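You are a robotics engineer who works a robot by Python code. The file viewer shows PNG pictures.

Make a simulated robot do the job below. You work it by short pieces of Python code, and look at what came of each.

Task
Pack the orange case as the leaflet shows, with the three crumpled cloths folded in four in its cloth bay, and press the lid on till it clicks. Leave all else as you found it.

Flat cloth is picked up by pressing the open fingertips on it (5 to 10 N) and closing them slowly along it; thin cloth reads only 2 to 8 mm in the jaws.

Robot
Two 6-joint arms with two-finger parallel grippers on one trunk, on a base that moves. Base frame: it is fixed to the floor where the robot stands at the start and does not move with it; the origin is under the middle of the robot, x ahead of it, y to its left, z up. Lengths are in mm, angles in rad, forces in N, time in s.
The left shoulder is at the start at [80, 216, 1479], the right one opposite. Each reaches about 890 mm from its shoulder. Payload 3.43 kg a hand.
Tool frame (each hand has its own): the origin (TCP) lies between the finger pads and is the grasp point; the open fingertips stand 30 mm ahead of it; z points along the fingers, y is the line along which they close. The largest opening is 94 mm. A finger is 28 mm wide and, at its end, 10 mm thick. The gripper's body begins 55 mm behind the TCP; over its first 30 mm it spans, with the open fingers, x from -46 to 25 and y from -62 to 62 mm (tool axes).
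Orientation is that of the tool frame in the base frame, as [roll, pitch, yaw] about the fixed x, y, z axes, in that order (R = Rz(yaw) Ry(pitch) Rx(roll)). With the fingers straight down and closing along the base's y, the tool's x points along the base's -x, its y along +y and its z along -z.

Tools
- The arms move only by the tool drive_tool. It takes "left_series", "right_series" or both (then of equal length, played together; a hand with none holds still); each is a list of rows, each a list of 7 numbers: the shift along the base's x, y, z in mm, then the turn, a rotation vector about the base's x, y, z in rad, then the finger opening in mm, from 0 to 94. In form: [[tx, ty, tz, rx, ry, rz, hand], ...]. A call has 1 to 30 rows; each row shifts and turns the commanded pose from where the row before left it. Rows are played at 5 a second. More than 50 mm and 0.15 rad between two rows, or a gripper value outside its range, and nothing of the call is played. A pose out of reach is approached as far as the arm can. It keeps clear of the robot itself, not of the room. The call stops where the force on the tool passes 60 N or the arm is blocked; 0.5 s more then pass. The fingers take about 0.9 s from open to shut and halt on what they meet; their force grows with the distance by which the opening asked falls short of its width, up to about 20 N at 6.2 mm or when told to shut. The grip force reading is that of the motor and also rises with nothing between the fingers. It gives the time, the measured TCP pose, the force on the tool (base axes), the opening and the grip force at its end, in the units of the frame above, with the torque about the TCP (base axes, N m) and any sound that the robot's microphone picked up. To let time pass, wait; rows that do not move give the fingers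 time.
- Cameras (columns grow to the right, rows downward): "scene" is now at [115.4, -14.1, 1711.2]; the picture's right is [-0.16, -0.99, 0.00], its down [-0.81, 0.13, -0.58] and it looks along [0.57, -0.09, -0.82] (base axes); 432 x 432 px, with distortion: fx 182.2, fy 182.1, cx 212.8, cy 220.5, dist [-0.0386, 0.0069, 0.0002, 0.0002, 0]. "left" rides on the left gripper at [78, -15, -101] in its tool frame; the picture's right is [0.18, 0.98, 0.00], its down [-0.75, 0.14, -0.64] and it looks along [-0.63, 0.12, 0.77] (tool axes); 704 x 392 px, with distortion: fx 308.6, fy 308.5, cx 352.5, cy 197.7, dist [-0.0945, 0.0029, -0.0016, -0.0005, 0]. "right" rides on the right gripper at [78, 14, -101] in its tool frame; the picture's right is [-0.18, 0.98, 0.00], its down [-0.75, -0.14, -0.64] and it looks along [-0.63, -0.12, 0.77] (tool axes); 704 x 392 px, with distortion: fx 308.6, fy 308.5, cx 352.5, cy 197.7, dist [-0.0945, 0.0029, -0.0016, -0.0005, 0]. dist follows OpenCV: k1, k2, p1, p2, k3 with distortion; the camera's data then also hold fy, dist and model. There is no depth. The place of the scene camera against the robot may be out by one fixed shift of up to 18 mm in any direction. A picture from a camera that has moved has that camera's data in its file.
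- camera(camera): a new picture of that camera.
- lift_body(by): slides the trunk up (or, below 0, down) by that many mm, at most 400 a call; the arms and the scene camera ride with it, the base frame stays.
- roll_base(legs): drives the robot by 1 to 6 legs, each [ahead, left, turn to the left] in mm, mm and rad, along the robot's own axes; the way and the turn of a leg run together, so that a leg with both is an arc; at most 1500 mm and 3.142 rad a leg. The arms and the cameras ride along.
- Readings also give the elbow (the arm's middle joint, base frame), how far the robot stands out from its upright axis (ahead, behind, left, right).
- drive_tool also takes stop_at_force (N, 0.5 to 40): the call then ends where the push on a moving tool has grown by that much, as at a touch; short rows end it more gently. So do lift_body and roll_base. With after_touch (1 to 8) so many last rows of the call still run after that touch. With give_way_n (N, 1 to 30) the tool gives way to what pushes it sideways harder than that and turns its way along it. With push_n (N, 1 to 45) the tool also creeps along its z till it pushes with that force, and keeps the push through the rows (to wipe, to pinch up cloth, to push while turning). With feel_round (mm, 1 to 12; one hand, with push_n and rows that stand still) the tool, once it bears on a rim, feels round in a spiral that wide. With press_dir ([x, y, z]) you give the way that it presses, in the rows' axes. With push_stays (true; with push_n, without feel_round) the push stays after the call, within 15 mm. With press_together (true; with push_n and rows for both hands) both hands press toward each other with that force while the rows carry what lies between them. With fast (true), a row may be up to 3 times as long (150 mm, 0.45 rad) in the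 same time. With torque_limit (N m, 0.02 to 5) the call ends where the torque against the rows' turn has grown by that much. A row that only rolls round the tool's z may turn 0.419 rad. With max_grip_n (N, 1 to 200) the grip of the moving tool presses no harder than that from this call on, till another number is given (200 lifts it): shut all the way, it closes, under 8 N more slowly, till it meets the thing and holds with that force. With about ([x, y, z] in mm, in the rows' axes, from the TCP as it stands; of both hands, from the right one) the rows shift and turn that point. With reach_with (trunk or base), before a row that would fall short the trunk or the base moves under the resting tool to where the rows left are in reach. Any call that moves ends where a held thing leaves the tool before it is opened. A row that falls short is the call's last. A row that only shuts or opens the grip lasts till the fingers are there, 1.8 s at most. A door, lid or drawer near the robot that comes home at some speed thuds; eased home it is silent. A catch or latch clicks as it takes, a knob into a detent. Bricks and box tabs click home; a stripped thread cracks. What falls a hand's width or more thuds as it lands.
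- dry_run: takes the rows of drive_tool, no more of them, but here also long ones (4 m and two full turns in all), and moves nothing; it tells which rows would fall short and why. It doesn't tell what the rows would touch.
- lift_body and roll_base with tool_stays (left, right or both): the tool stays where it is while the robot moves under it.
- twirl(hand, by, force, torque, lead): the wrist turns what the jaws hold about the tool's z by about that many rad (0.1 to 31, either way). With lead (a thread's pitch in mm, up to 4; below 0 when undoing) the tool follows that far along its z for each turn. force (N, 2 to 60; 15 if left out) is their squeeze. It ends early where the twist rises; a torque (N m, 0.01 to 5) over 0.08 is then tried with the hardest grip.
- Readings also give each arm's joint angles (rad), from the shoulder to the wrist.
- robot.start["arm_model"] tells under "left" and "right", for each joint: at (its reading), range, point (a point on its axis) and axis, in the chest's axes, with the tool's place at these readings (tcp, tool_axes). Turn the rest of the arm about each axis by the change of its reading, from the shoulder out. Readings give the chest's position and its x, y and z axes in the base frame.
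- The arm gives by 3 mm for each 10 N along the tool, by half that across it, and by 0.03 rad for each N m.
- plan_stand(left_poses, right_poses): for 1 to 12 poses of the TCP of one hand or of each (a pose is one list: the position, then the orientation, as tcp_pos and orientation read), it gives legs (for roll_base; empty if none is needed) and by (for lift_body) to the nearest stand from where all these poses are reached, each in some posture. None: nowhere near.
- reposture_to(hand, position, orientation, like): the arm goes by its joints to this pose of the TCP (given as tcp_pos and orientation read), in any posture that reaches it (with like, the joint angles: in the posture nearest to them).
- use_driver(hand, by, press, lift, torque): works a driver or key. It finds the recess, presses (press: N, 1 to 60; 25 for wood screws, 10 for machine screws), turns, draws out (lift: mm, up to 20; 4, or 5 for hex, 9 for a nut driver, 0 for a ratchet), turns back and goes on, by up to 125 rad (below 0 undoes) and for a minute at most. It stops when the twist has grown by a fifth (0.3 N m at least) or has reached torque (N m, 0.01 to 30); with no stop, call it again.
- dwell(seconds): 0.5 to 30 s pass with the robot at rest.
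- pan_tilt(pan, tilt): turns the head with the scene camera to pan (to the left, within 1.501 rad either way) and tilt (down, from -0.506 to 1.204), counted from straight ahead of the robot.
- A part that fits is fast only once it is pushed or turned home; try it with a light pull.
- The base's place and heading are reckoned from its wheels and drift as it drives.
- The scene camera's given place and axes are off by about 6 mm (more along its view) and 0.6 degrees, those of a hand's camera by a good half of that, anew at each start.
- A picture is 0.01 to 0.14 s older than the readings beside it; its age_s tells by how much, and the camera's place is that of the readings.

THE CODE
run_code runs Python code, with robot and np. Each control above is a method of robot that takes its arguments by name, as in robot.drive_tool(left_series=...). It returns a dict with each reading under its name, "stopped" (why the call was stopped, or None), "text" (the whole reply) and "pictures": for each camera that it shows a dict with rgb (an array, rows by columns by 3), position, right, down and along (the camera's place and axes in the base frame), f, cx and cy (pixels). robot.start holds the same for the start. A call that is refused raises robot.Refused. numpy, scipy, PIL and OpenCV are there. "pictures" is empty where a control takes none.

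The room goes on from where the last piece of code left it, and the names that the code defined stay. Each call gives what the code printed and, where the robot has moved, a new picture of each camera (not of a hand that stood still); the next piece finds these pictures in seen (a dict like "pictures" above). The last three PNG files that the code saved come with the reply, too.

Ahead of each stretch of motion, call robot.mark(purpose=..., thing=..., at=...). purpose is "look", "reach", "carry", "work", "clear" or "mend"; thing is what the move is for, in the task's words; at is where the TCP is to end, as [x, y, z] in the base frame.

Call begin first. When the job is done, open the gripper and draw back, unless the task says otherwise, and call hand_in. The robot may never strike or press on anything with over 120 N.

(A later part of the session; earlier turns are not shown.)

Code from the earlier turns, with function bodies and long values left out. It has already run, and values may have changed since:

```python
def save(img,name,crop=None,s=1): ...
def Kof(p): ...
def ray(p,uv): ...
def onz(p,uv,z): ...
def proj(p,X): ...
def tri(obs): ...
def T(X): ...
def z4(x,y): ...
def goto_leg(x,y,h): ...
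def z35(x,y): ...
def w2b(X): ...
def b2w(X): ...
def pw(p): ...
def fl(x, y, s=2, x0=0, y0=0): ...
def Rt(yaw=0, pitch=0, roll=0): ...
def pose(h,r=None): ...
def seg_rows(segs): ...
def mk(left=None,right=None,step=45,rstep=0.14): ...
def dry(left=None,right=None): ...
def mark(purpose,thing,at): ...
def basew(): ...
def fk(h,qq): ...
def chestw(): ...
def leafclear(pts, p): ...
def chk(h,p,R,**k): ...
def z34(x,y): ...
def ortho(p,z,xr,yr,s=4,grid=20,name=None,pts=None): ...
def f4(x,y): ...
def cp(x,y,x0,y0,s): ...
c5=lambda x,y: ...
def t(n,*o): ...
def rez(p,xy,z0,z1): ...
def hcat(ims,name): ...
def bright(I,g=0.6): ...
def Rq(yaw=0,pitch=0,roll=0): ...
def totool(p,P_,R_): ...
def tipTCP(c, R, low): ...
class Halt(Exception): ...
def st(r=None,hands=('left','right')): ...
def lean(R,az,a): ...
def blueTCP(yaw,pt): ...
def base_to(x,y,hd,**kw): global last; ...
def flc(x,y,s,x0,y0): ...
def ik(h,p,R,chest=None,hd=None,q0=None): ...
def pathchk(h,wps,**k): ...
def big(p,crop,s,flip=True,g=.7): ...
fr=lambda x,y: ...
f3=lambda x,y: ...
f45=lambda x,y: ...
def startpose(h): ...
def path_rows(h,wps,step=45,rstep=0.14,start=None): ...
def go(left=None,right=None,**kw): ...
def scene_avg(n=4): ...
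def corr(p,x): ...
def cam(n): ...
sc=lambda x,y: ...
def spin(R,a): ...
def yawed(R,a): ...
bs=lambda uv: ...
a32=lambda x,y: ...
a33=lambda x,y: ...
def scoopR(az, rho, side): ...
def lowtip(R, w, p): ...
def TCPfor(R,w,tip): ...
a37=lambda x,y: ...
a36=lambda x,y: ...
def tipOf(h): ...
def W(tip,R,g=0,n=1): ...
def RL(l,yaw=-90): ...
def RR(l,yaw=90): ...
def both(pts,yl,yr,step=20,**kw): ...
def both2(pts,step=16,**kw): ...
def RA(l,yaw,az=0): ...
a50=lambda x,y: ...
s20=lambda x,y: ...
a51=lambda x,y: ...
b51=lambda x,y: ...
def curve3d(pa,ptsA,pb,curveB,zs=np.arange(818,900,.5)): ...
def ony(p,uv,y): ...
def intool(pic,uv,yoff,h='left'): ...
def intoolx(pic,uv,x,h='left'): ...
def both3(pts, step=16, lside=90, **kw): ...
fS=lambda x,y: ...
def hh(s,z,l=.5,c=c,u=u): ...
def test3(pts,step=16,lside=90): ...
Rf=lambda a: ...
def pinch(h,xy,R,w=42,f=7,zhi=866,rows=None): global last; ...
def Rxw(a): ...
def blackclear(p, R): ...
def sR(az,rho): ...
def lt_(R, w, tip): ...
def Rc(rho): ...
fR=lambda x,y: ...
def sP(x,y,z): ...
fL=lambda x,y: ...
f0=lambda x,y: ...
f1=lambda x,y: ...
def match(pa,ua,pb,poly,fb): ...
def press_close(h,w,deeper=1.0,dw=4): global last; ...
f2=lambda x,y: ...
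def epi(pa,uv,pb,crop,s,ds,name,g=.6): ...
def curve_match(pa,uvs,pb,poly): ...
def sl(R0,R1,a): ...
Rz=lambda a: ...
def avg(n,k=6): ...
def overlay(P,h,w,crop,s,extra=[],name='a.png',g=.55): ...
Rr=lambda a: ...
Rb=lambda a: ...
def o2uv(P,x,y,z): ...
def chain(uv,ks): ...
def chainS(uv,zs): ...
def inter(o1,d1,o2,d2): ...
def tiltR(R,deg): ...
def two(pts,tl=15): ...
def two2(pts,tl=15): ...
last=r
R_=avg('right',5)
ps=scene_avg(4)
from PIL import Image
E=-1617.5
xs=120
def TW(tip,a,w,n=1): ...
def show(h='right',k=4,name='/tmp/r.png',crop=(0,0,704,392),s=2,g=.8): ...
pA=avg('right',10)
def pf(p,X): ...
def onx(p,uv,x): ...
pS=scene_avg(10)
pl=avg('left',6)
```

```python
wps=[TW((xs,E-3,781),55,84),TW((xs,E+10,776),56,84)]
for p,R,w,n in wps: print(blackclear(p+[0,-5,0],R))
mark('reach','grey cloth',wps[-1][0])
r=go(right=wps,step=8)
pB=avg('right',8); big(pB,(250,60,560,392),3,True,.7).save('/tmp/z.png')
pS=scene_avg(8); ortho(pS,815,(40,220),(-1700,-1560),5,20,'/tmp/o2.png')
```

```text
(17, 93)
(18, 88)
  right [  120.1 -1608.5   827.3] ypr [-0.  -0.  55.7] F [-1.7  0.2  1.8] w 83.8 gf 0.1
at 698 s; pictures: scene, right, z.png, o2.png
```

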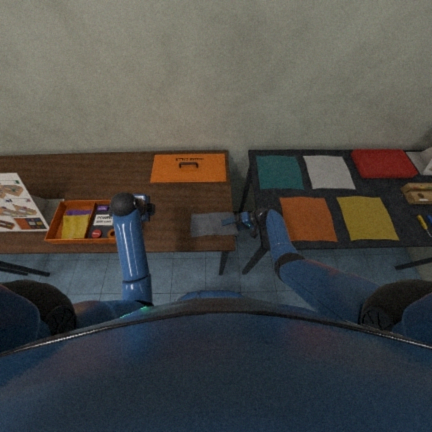

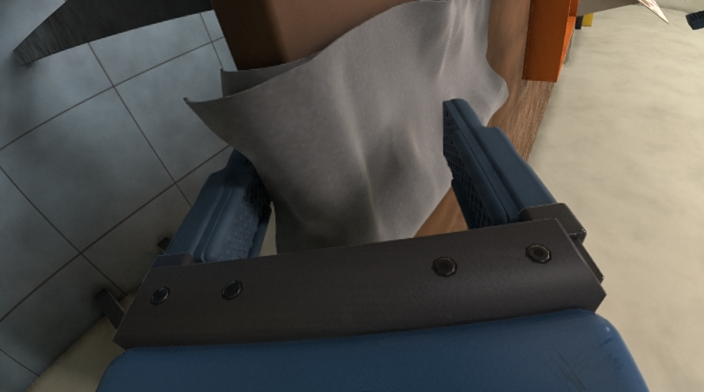

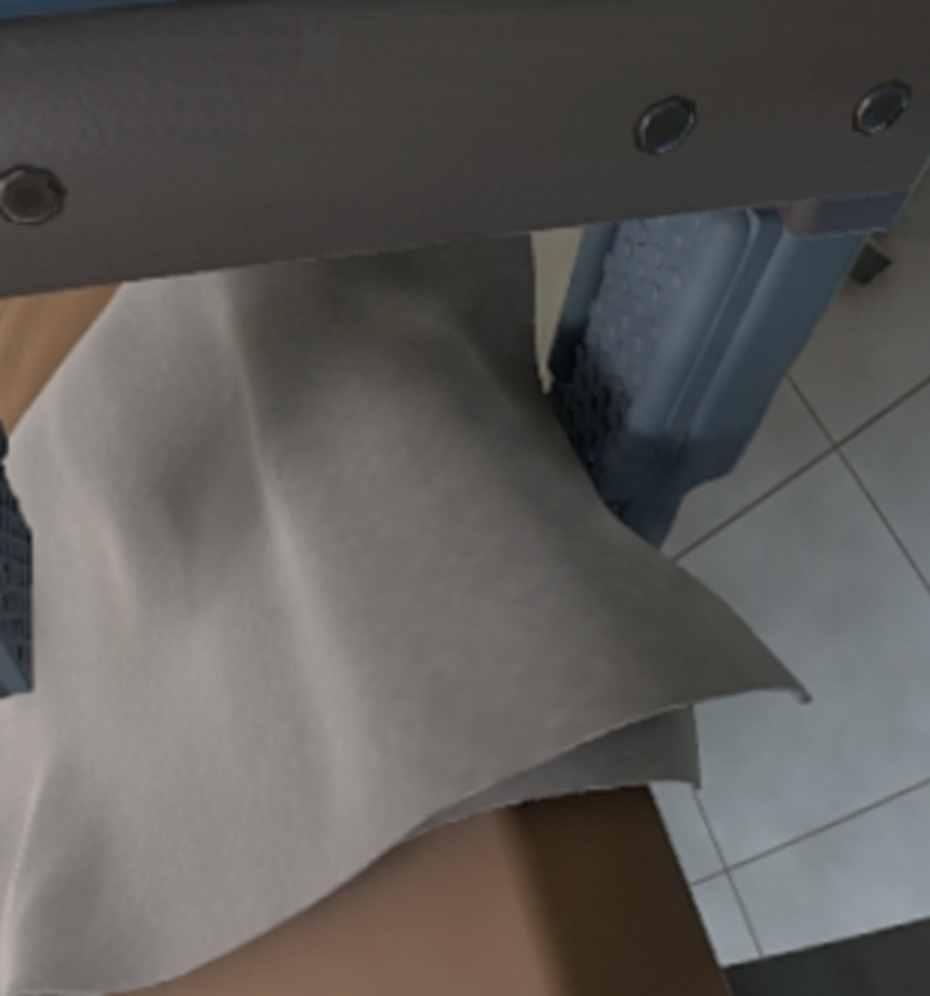

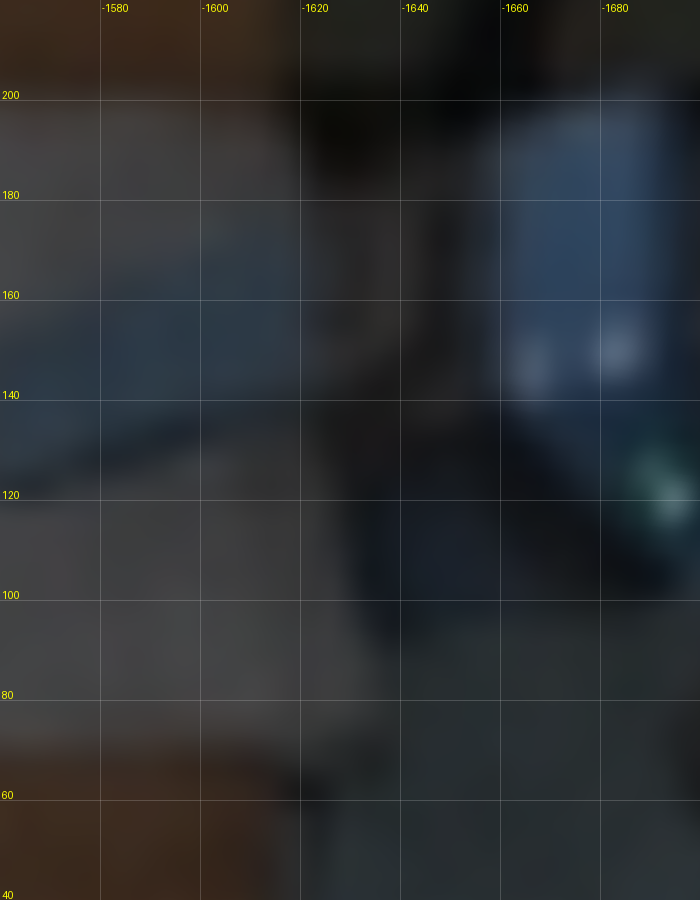

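```python
for nm,a,b in (('top',(727,655),(808,698)),('bot',(686,708),(699,786)),('botx',(647,709),(650,785))):
    X,res=tri([(pA,fl(*a,3,250,100)),(pB,fl(*b,3,250,60))]); print(nm,np.round(X),np.round(res,1))
cA=[fl(a,b,6,380,130) for a,b in [(677,1135),(590,1010),(500,895),(400,775),(330,660),(275,490),(262,420),(285,300),(290,200),(270,125)]]
cB=[fl(a,b,3,250,60) for a,b in [(808,698),(770,650),(720,598),(662,552),(608,507),(580,460),(548,395),(535,350),(535,280),(532,235)]]
print(curve_match(pA,cA,pB,cB))
```

```text
top [   57. -1662.   847.] [0.9 0.9]
bot [   65. -1628.   802.] [0.1 0.1]
botx [   65. -1626.   808.] [0.3 0.3]
[210.6  72.2] -> [   57.2 -1663.    849.7] err 0.1 [192.1 109. ]
[225.1  93.1] -> [   63.  -1660.5   847.2] err 0.0 [213.3 132. ]
[240.1 112.2] -> [   70.9 -1655.2   841.2] err 0.1 [235.2 149.5]
[256.8 132.2] -> [   78.1 -1652.9   841.2] err 0.0 [256.  171.3]
[268.4 151.4] -> [   79.9 -1657.4   849.9] err 0.0 [270.7 199.7]
[277.6 179.8] -> [   77.5 -1667.9   864.2] err 1.0 [276. 253.]
[279.8 191.4] -> [   85.7 -1664.2   856.8] err 1.7 [276. 253.]
[275.9 211.4] -> [  111.1 -1653.1   832.1] err 1.0 [276. 253.]
[275.1 228.1] -> [  161.7 -1630.9   783.9] err 1.0 [276. 253.]
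[278.4 240.6] -> [  -64.4 -1751.6  1019.1] err 2.6 [275.  214.7]
[array([   57.2, -1663. ,   849.7]), array([   63. , -1660.5,   847.2]), array([   70.9, -1655.2,   841.2]), array([   78.1, -1652.9,   841.2]), array([   79.9, -1657.4,   849.9]), array([   77.5, -1667.9,   864.2]), array([   85.7, -1664.2,   856.8]), array([  111.1, -1653.1,   832.1]), array([  161.7, -1630.9,   783.9]), array([  -64.4, -1751.6,  1019.1])]
at 698 s; pictures: none, as the robot has not moved
```

```python
for p,c in ((R_,[fl(630,742,3,250,100)]),(pA,cA[:1]),(pB,cB[:1])): print([np.round(onx(p,c[0],x)).tolist() for x in (62,64,66,68,70)])
def onpad(p,uv,off=0):
    P,R=pose('right'); w=last['right_grip_width']; n=R[:,1]*np.sign(R[2,1]); P0=P-n*(w/2-off)
    d=ray(p,uv)[0]; X=p['position']+d*((P0-p['position'])@n)/(d@n); return X,30-(X-P)@R[:,2]
for uv in cB[3:8]: print([ (np.round(onpad(pB,uv,o)[0]).tolist(),round(onpad(pB,uv,o)[1])) for o in (0,5,10,15)])
big(pB,(400,130,500,260),8,True,.45).save('/tmp/z.png')
```

```text
[[62.0, -1673.0, 842.0], [64.0, -1666.0, 830.0], [66.0, -1660.0, 818.0], [68.0, -1654.0, 806.0], [70.0, -1648.0, 795.0]]
[[62.0, -1651.0, 828.0], [64.0, -1646.0, 819.0], [66.0, -1641.0, 810.0], [68.0, -1636.0, 801.0], [70.0, -1631.0, 792.0]]
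[[62.0, -1653.0, 824.0], [64.0, -1649.0, 816.0], [66.0, -1646.0, 809.0], [68.0, -1643.0, 801.0], [70.0, -1639.0, 793.0]]
[([94.0, -1630.0, 792.0], 28), ([90.0, -1635.0, 801.0], 37), ([85.0, -1640.0, 810.0], 46), ([81.0, -1644.0, 819.0], 55)]
[([107.0, -1624.0, 787.0], 20), ([102.0, -1629.0, 797.0], 29), ([96.0, -1634.0, 806.0], 39), ([90.0, -1639.0, 816.0], 49)]
[([117.0, -1622.0, 786.0], 18), ([111.0, -1627.0, 796.0], 28), ([104.0, -1633.0, 805.0], 38), ([98.0, -1638.0, 815.0], 48)]
[([131.0, -1622.0, 786.0], 17), ([123.0, -1627.0, 795.0], 27), ([115.0, -1632.0, 805.0], 37), ([108.0, -1638.0, 815.0], 47)]
[([138.0, -1624.0, 787.0], 20), ([130.0, -1629.0, 797.0], 30), ([122.0, -1634.0, 806.0], 39), ([113.0, -1639.0, 816.0], 49)]
at 698 s; pictures: z.png
```

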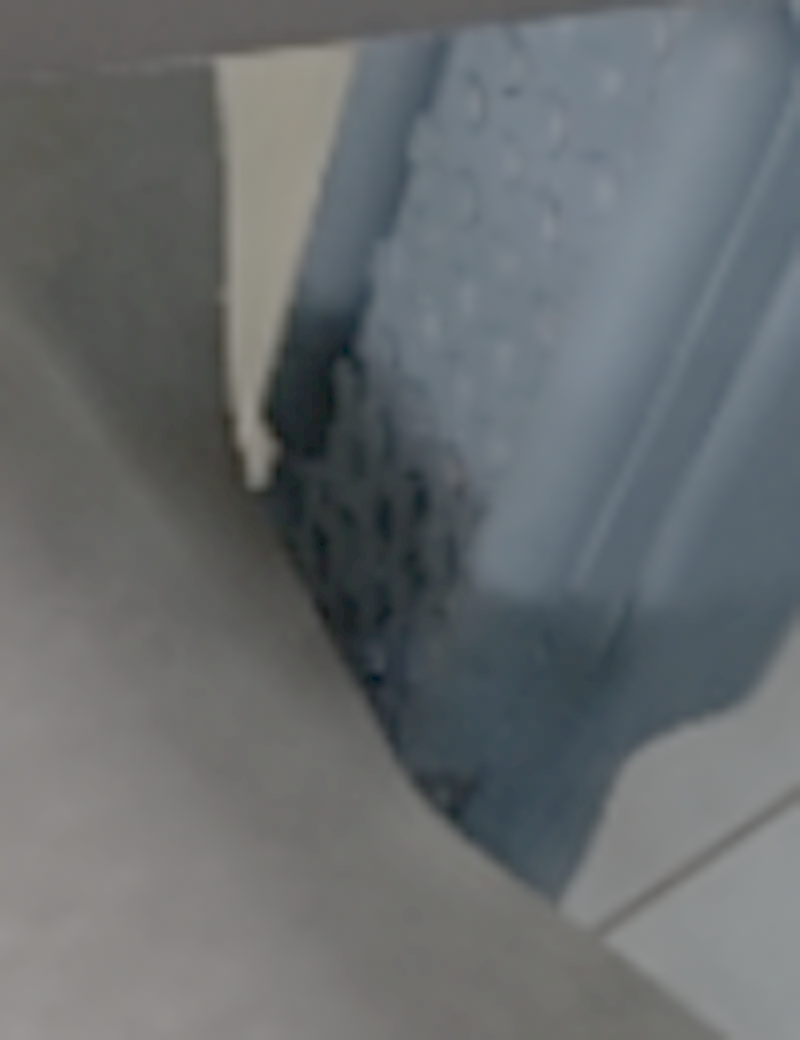

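```python
wps=[TW((xs,E+9,785),56,84),TW((xs,E-2,793),56,84),TW((xs,E-5,807),56,84),TW((xs,E-8,820),56,78),TW((xs,E-8,827),56,70)]
mark('reach','grey cloth',wps[-1][0])
r=go(right=wps,step=8)
pB=avg('right',8); big(pB,(250,60,560,392),3,True,.7).save('/tmp/z.png')
pS=scene_avg(8); ortho(pS,825,(40,220),(-1700,-1380),4,20,'/tmp/o2.png')
```

```text
right [  120.4 -1631.    872.9] ypr [ 0.4 -0.  56.1] F [-3.2  3.4 -0.3] w 69.8 gf 0.1
at 701 s; pictures: scene, right, z.png, o2.png
```

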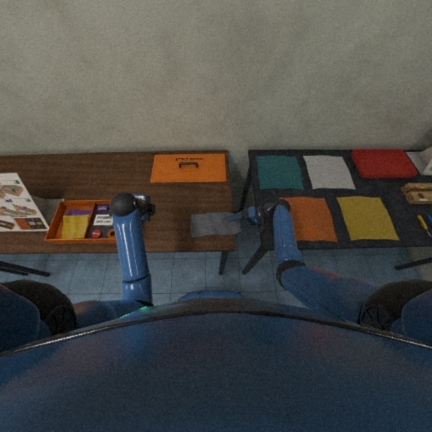

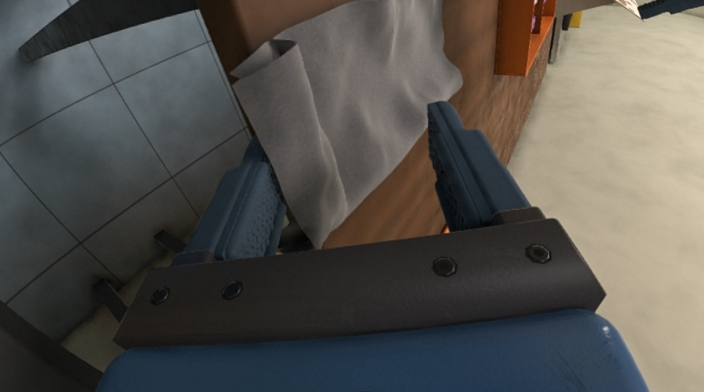

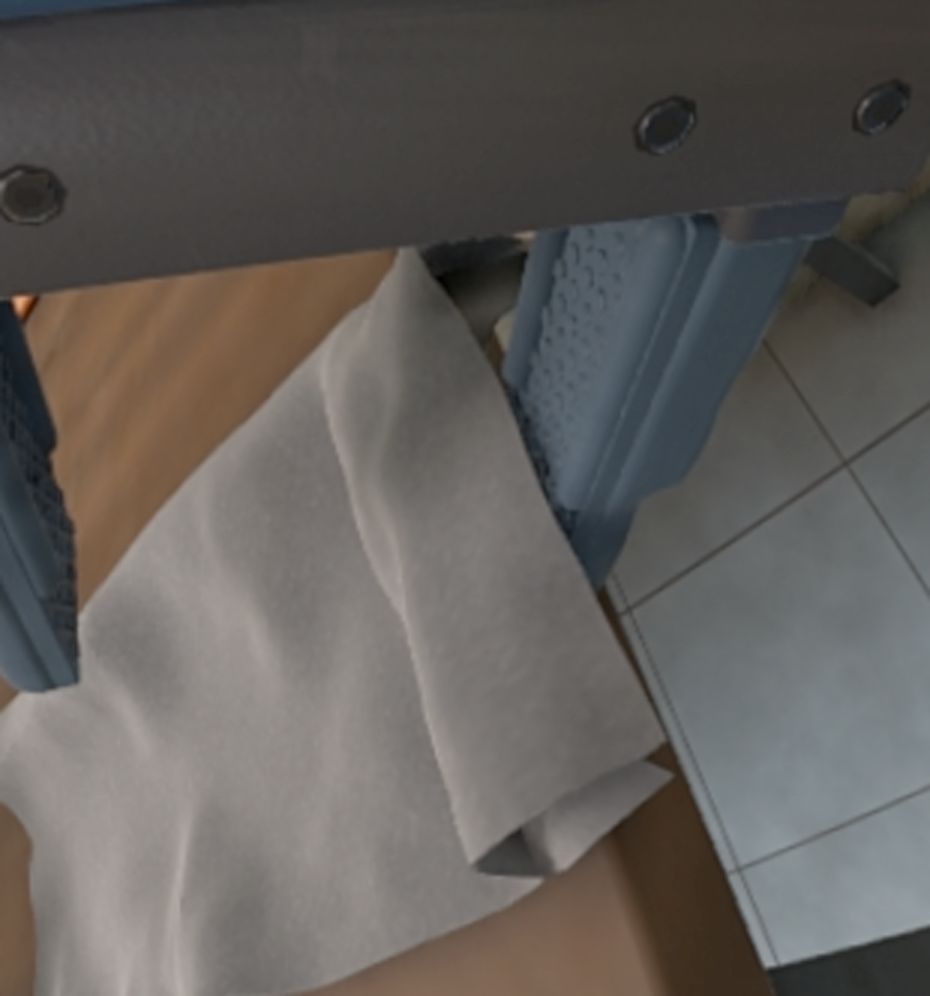

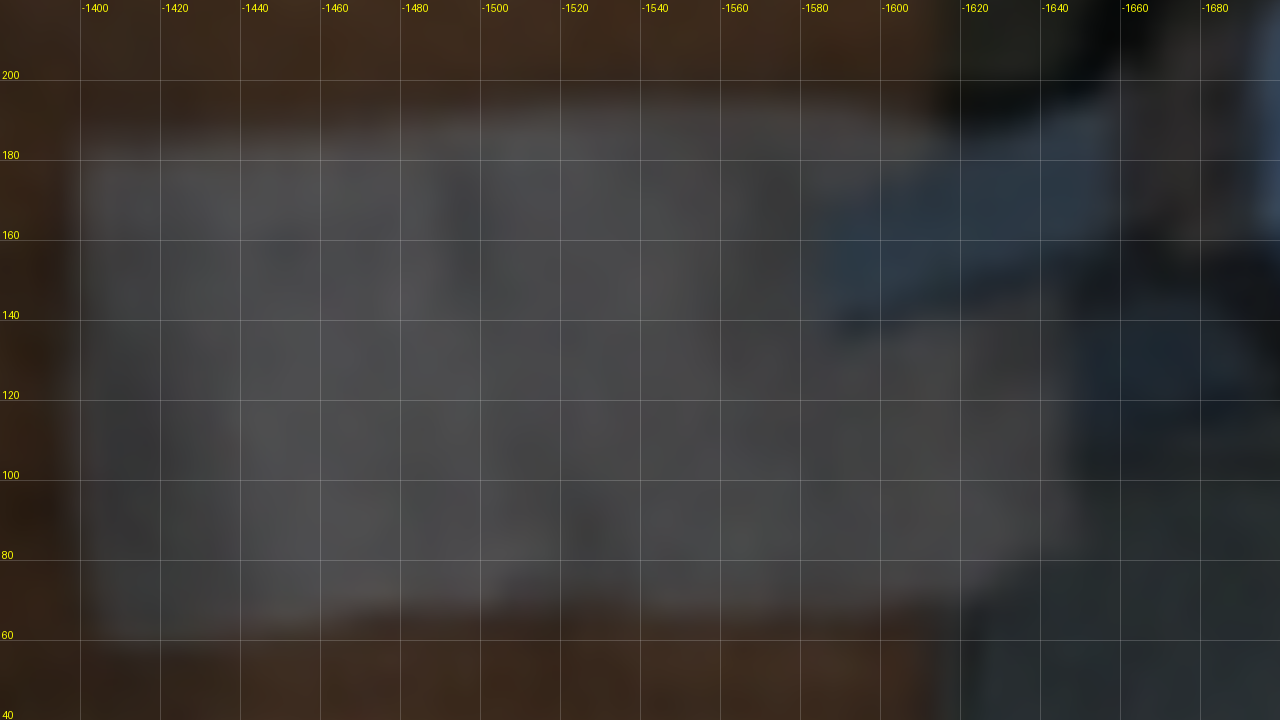

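```python
for nm,(a,b) in dict(topc=(665,742),botc=(673,774),h1=(595,585),h2=(560,520),h3=(505,390),h4=(470,330),farc=(412,250),wave=(472,865),base=(548,877),bedge=(620,818)).items():
    uv=fl(a,b,3,250,60)
    if nm[0]=='h': print(nm,[ (np.round(onpad(pB,uv,o)[0]).tolist(),round(onpad(pB,uv,o)[1])) for o in (0,3,6,10)])
    else: print(nm,[np.round(onx(pB,uv,x)).tolist() for x in ((62,65,68,71,74) if nm!='farc' else (150,165,180,190))])
big(pB,(380,240,500,380),8,True,.6).save('/tmp/z.png'); big(pB,(360,130,480,270),8,True,.6).save('/tmp/z2.png')
```

```text
topc [[62.0, -1668.0, 879.0], [65.0, -1662.0, 869.0], [68.0, -1655.0, 858.0], [71.0, -1649.0, 847.0], [74.0, -1642.0, 837.0]]
botc [[62.0, -1662.0, 870.0], [65.0, -1655.0, 858.0], [68.0, -1647.0, 846.0], [71.0, -1640.0, 834.0], [74.0, -1632.0, 822.0]]
h1 [([96.0, -1643.0, 839.0], 20), ([93.0, -1647.0, 845.0], 27), ([89.0, -1650.0, 851.0], 34), ([85.0, -1656.0, 859.0], 43)]
h2 [([108.0, -1641.0, 837.0], 18), ([104.0, -1645.0, 844.0], 25), ([100.0, -1649.0, 850.0], 32), ([95.0, -1654.0, 858.0], 41)]
h3 [([133.0, -1641.0, 837.0], 18), ([127.0, -1645.0, 844.0], 25), ([122.0, -1649.0, 850.0], 32), ([115.0, -1654.0, 858.0], 41)]
h4 [([150.0, -1638.0, 835.0], 15), ([143.0, -1642.0, 842.0], 22), ([137.0, -1646.0, 848.0], 29), ([129.0, -1651.0, 857.0], 38)]
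farc [[150.0, -1647.0, 857.0], [165.0, -1639.0, 845.0], [180.0, -1631.0, 833.0], [190.0, -1625.0, 825.0]]
wave [[62.0, -1639.0, 872.0], [65.0, -1628.0, 860.0], [68.0, -1616.0, 848.0], [71.0, -1604.0, 836.0], [74.0, -1593.0, 825.0]]
base [[62.0, -1632.0, 854.0], [65.0, -1620.0, 839.0], [68.0, -1607.0, 824.0], [71.0, -1594.0, 809.0], [74.0, -1581.0, 794.0]]
bedge [[62.0, -1652.0, 864.0], [65.0, -1642.0, 851.0], [68.0, -1633.0, 838.0], [71.0, -1624.0, 825.0], [74.0, -1614.0, 812.0]]
at 701 s; pictures: z.png, z2.png
```

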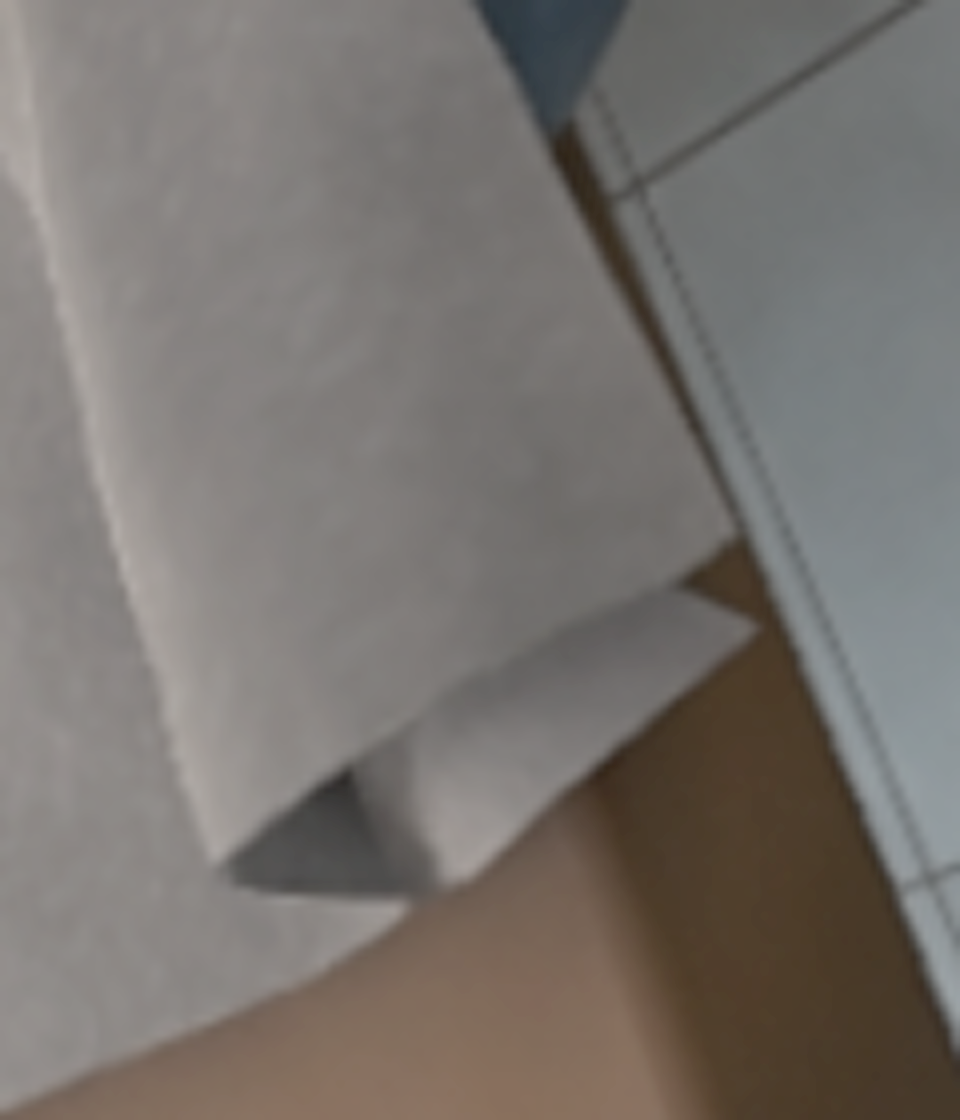

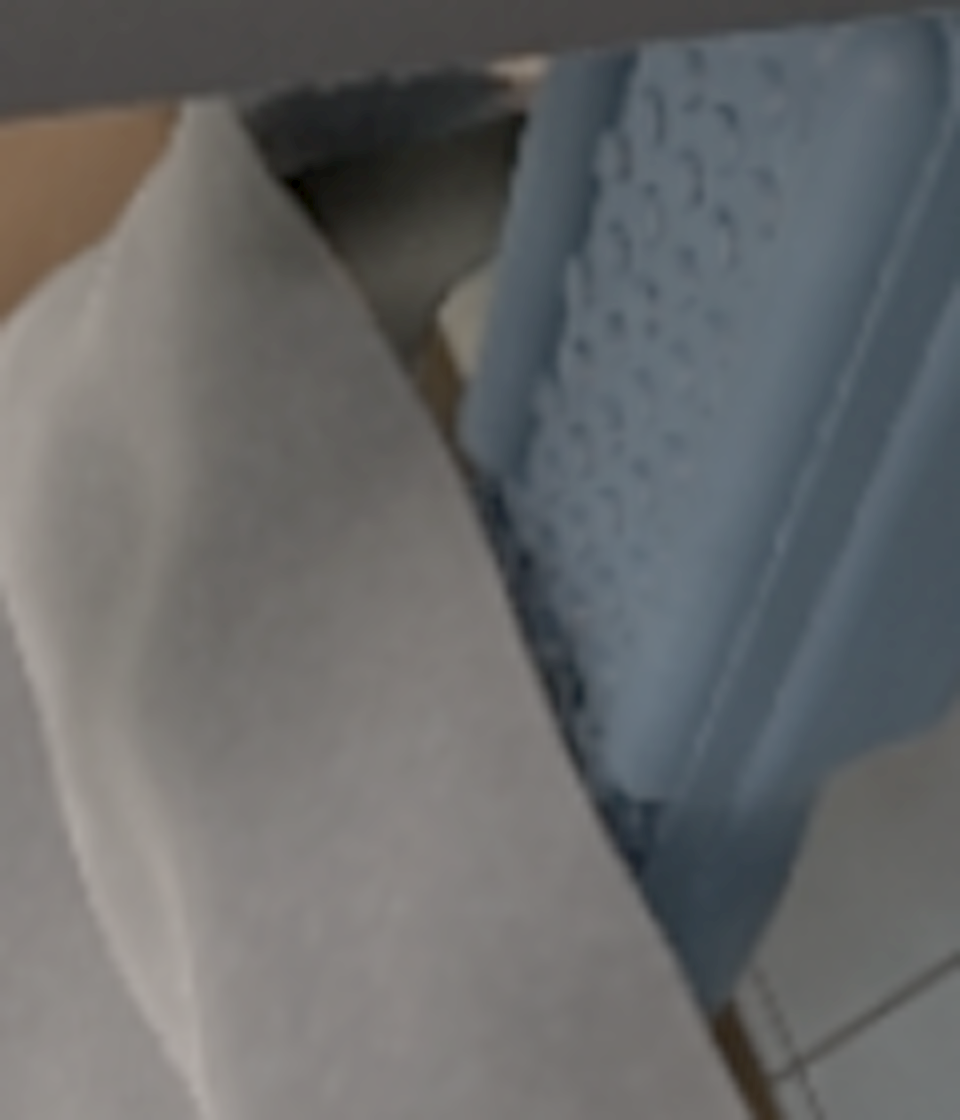

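```python
wps=[TW((xs,E-12,828),56,58),TW((xs,E-15,829),56,44)]
mark('reach','grey cloth',wps[-1][0])
r=go(right=wps,step=8)
pC=avg('right',8); big(pC,(250,60,560,392),3,True,.7).save('/tmp/z.png')
```

```text
right [  120.1 -1645.7   864.5] ypr [ 0.4 -0.  56.2] F [-1.3  3.2  1.9] w 44.4 gf 0.1
at 702 s; pictures: scene, right, z.png
```

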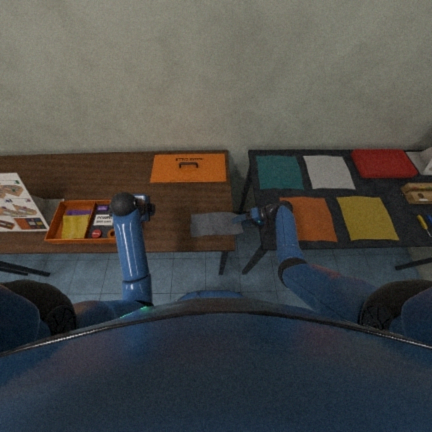

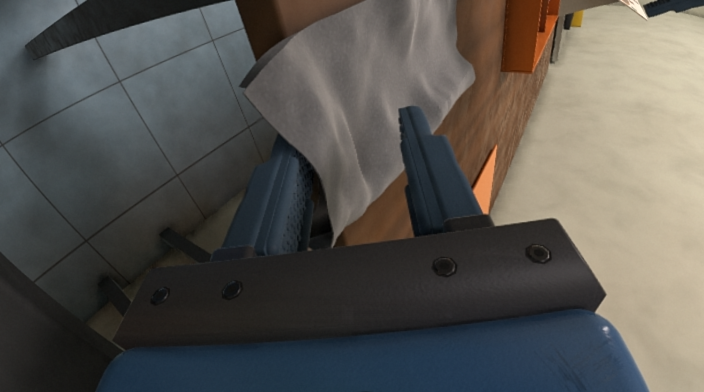

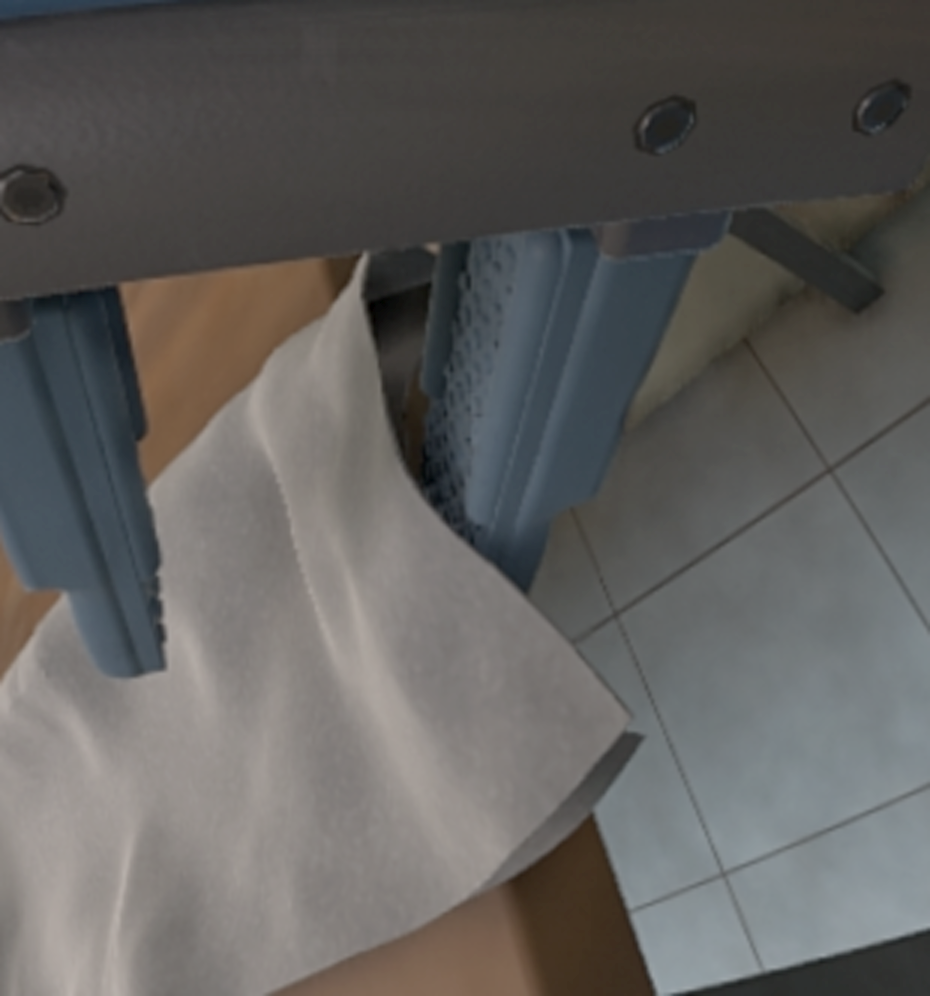

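```python
pC=avg('right',14)
big(pC,(350,130,450,270),8,True,.4).save('/tmp/z.png')
for nm,(a,b) in dict(topc=(632,722),botc=(644,736),h1=(527,595),h2=(480,553),h3=(425,495),h4=(400,450),bedge=(595,812)).items():
    uv=fl(a,b,3,250,60)
    if nm[0]=='h': print(nm,[ (np.round(onpad(pC,uv,o)[0]).tolist(),round(onpad(pC,uv,o)[1])) for o in (0,3,6,10)])
    else: print(nm,[np.round(onx(pC,uv,x)).tolist() for x in (62,65,68,71,74)])
pS=scene_avg(8); ortho(pS,830,(40,220),(-1700,-1380),4,20,'/tmp/o2.png')
```

```text
topc [[62.0, -1685.0, 878.0], [65.0, -1679.0, 868.0], [68.0, -1673.0, 859.0], [71.0, -1667.0, 850.0], [74.0, -1661.0, 840.0]]
botc [[62.0, -1683.0, 874.0], [65.0, -1677.0, 864.0], [68.0, -1671.0, 854.0], [71.0, -1664.0, 844.0], [74.0, -1658.0, 834.0]]
h1 [([92.0, -1657.0, 845.0], 29), ([88.0, -1663.0, 853.0], 37), ([84.0, -1668.0, 860.0], 45), ([79.0, -1675.0, 869.0], 56)]
h2 [([105.0, -1647.0, 839.0], 17), ([100.0, -1653.0, 846.0], 26), ([95.0, -1659.0, 854.0], 35), ([89.0, -1667.0, 864.0], 48)]
h3 [([127.0, -1632.0, 829.0], -1), ([121.0, -1640.0, 837.0], 10), ([114.0, -1647.0, 846.0], 20), ([105.0, -1656.0, 857.0], 35)]
h4 [([142.0, -1627.0, 825.0], -8), ([134.0, -1634.0, 834.0], 3), ([126.0, -1642.0, 843.0], 15), ([116.0, -1652.0, 854.0], 30)]
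bedge [[62.0, -1668.0, 861.0], [65.0, -1659.0, 849.0], [68.0, -1650.0, 837.0], [71.0, -1640.0, 825.0], [74.0, -1631.0, 813.0]]
at 702 s; pictures: z.png, o2.png
```

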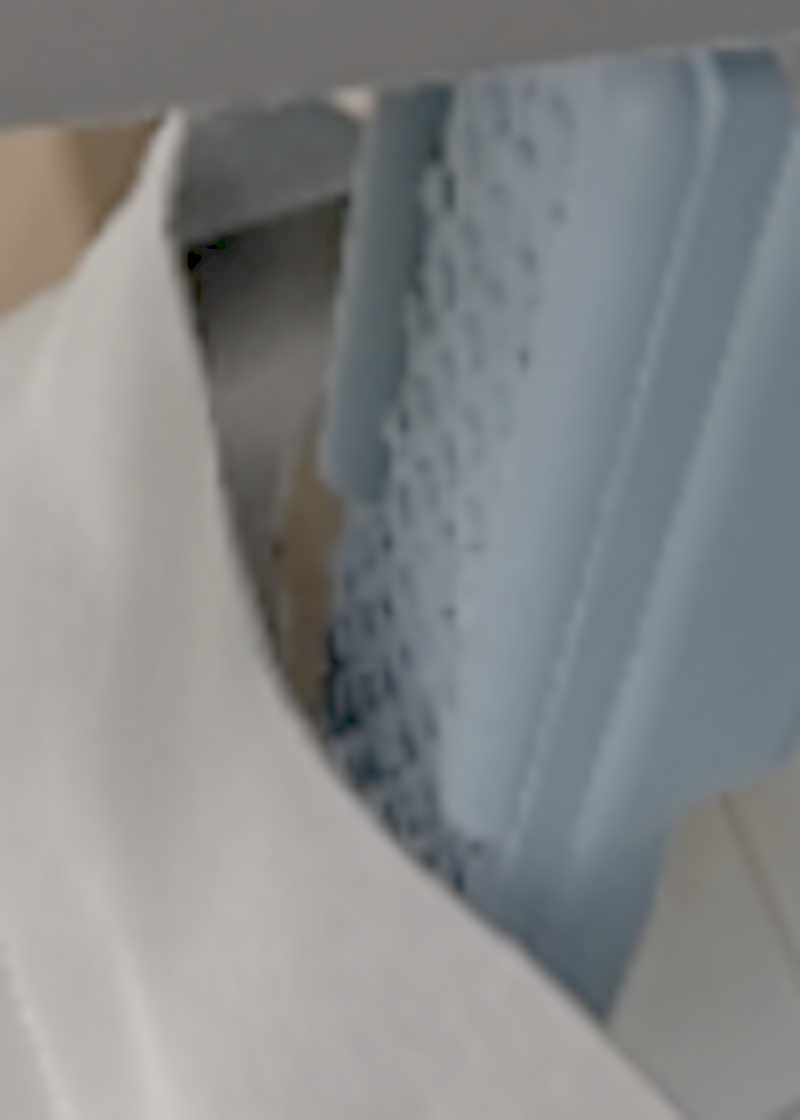

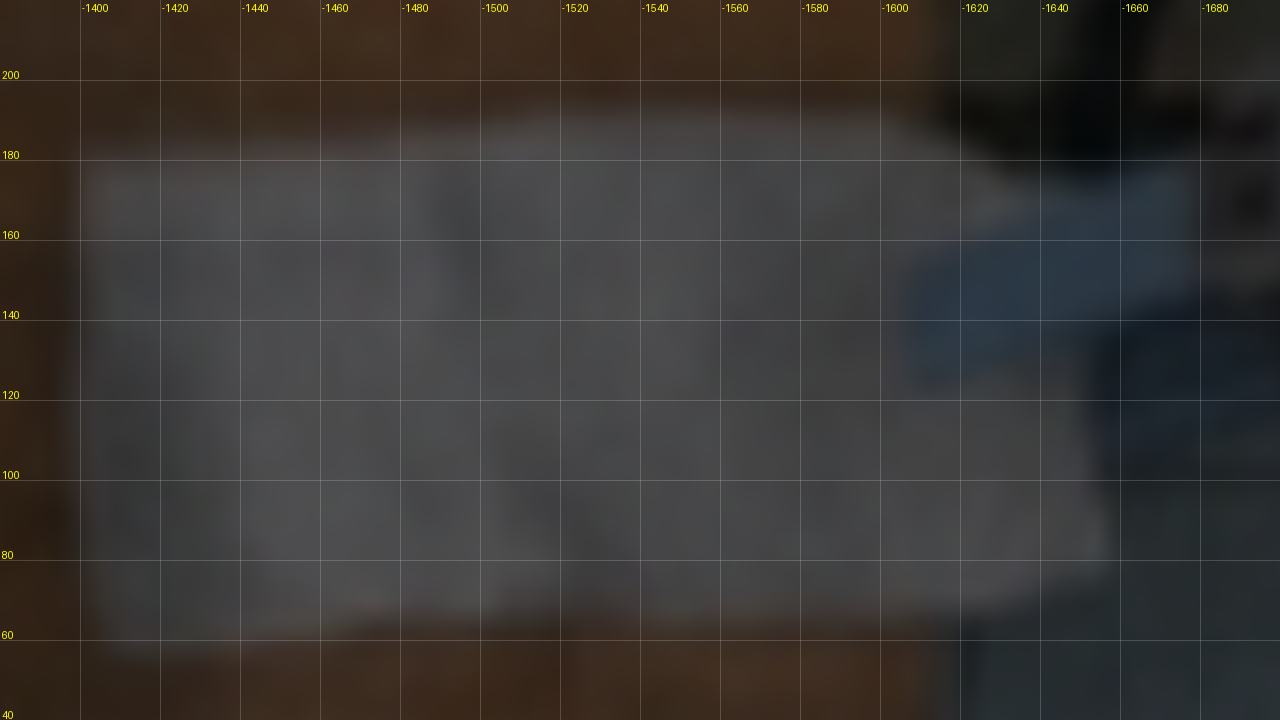

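```python
wps=[TW((xs-2,E-8,823.5),56,44),TW((xs-3,E-1.5,820),56,44)]
mark('reach','grey cloth',wps[-1][0])
r=go(right=wps,step=4)
pC=avg('right',10); big(pC,(250,60,560,392),3,True,.6).save('/tmp/z.png'); big(pC,(350,130,450,270),8,True,.4).save('/tmp/z2.png')
```

```text
right [  116.7 -1631.6   854.9] ypr [-0.1 -0.  56.2] F [-0.2  1.   1.1] w 44.4 gf 0.1
at 704 s; pictures: scene, right, z.png, z2.png
```

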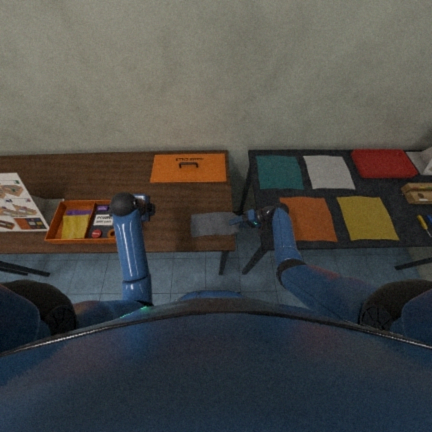

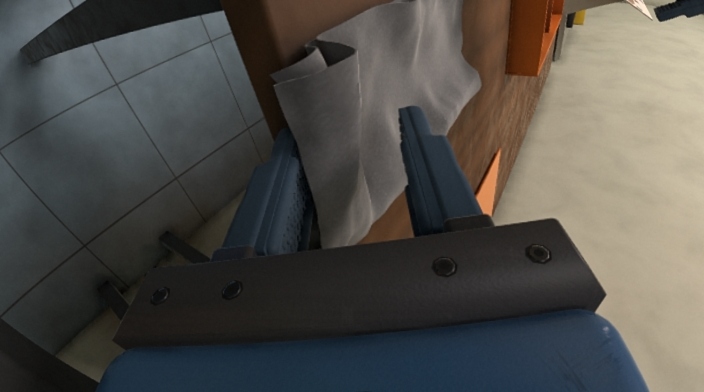

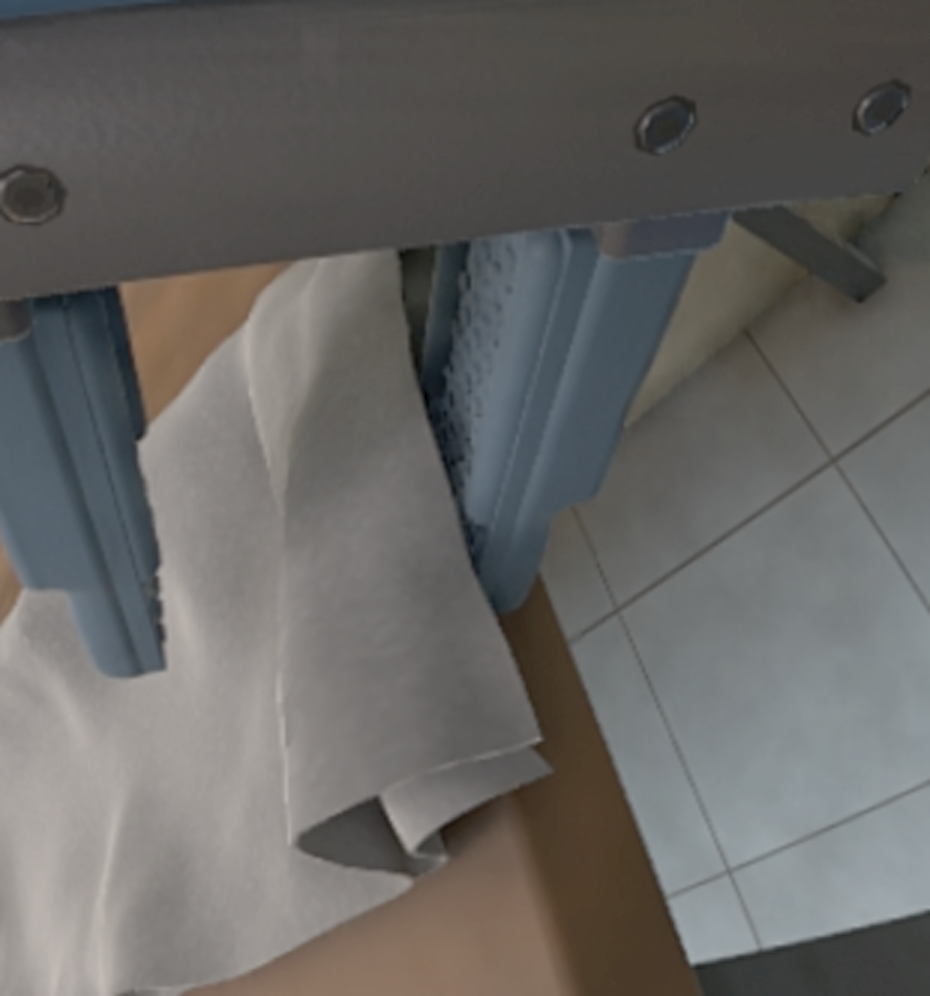

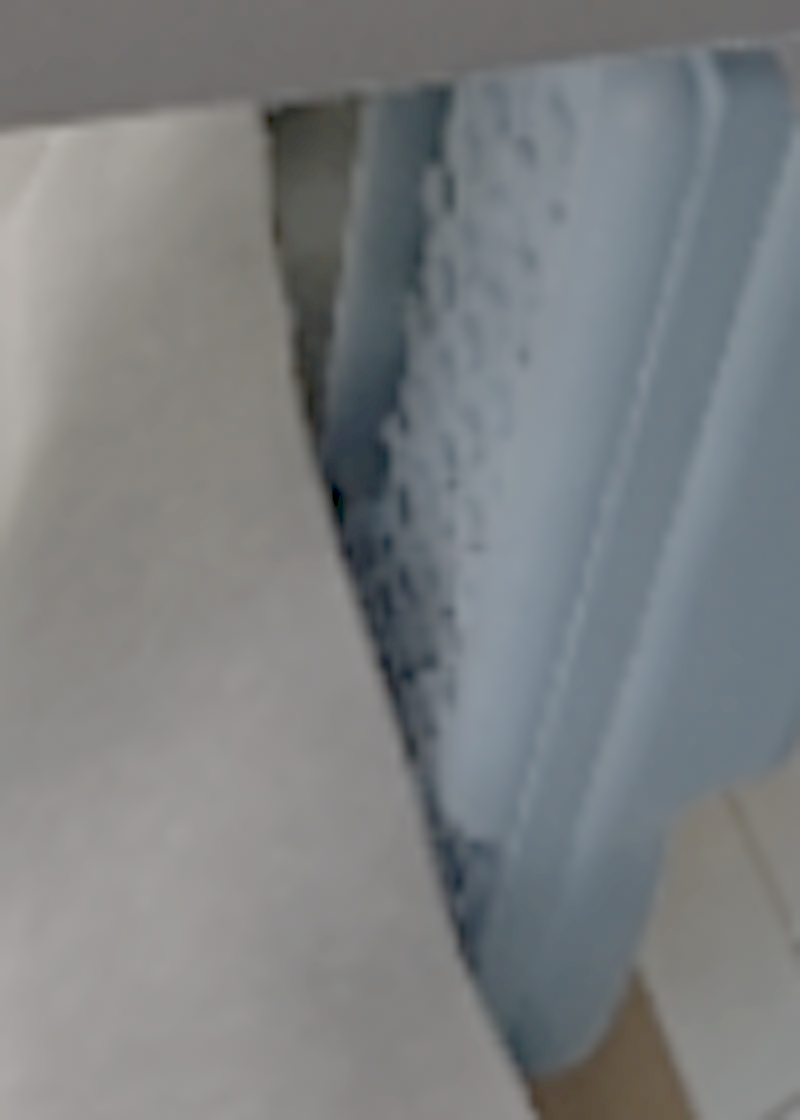

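```python
xs=117
wps=[TW((xs,E-8,824.5),56,44),TW((xs,E-13.5,828),56,38),TW((xs,E-13.5,828),56,28),TW((xs,E-13.5,828),56,18),TW((xs,E-13,828),56,9),TW((xs,E-13,828),56,0),TW((xs,E-13,828),56,0)]
mark('reach','grey cloth',wps[-1][0])
r=go(right=wps,step=7)
pC=avg('right',10); big(pC,(200,60,560,392),3,True,.6).save('/tmp/z.png')
```

```text
right [  117.1 -1655.3   844.7] ypr [-0.1 -0.  55.9] F [-2.3  2.5  2. ] w 2.8 gf 9.9
at 706 s; pictures: scene, right, z.png
```

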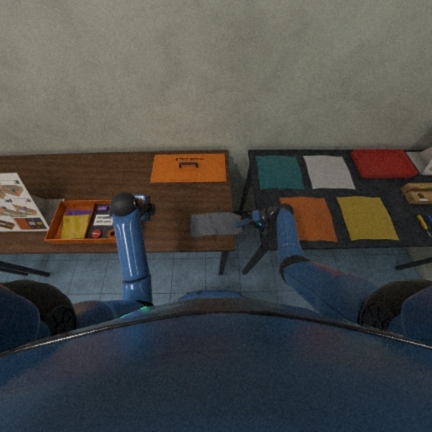

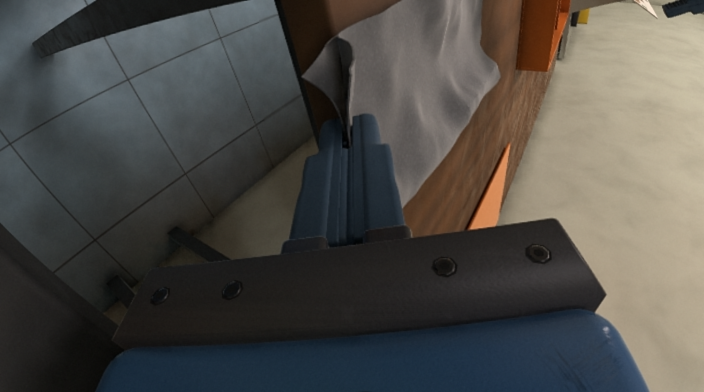

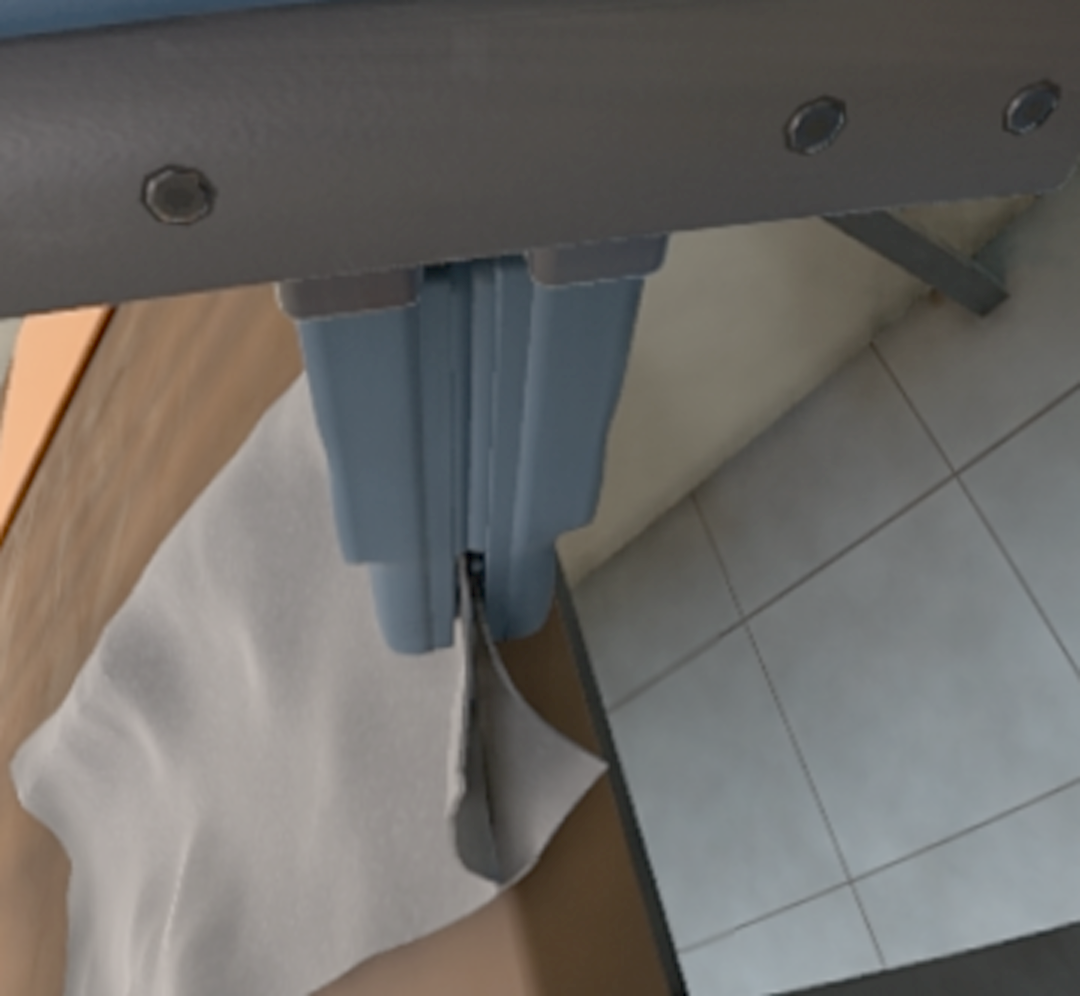

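```python
def TT(y,z,a,g=0,x=None): return W((xs if x is None else x,y,z),Rr(a),g)
wps=[TT(E-30,842,51),TT(E-52,857,48),TT(E-74,870,45)]
for p,R,w,n in wps: print(blackclear(p+[0,-5,0],R))
mark('work','grey cloth',wps[-1][0])
r=go(right=wps,step=10)
pC=avg('right',6); big(pC,(100,60,560,392),2.5,True,.6).save('/tmp/z.png')
pS=scene_avg(8); ortho(pS,826,(40,220),(-1740,-1420),4,20,'/tmp/o2.png')
```

```text
(22, None)
(43, None)
(61, None)
  right [  116.8 -1712.9   891. ] ypr [ 0.1 -0.1 45.3] F [-1.5  2.5 -1.1] w 2.6 gf 9.4
at 708 s; pictures: scene, right, z.png, o2.png
```

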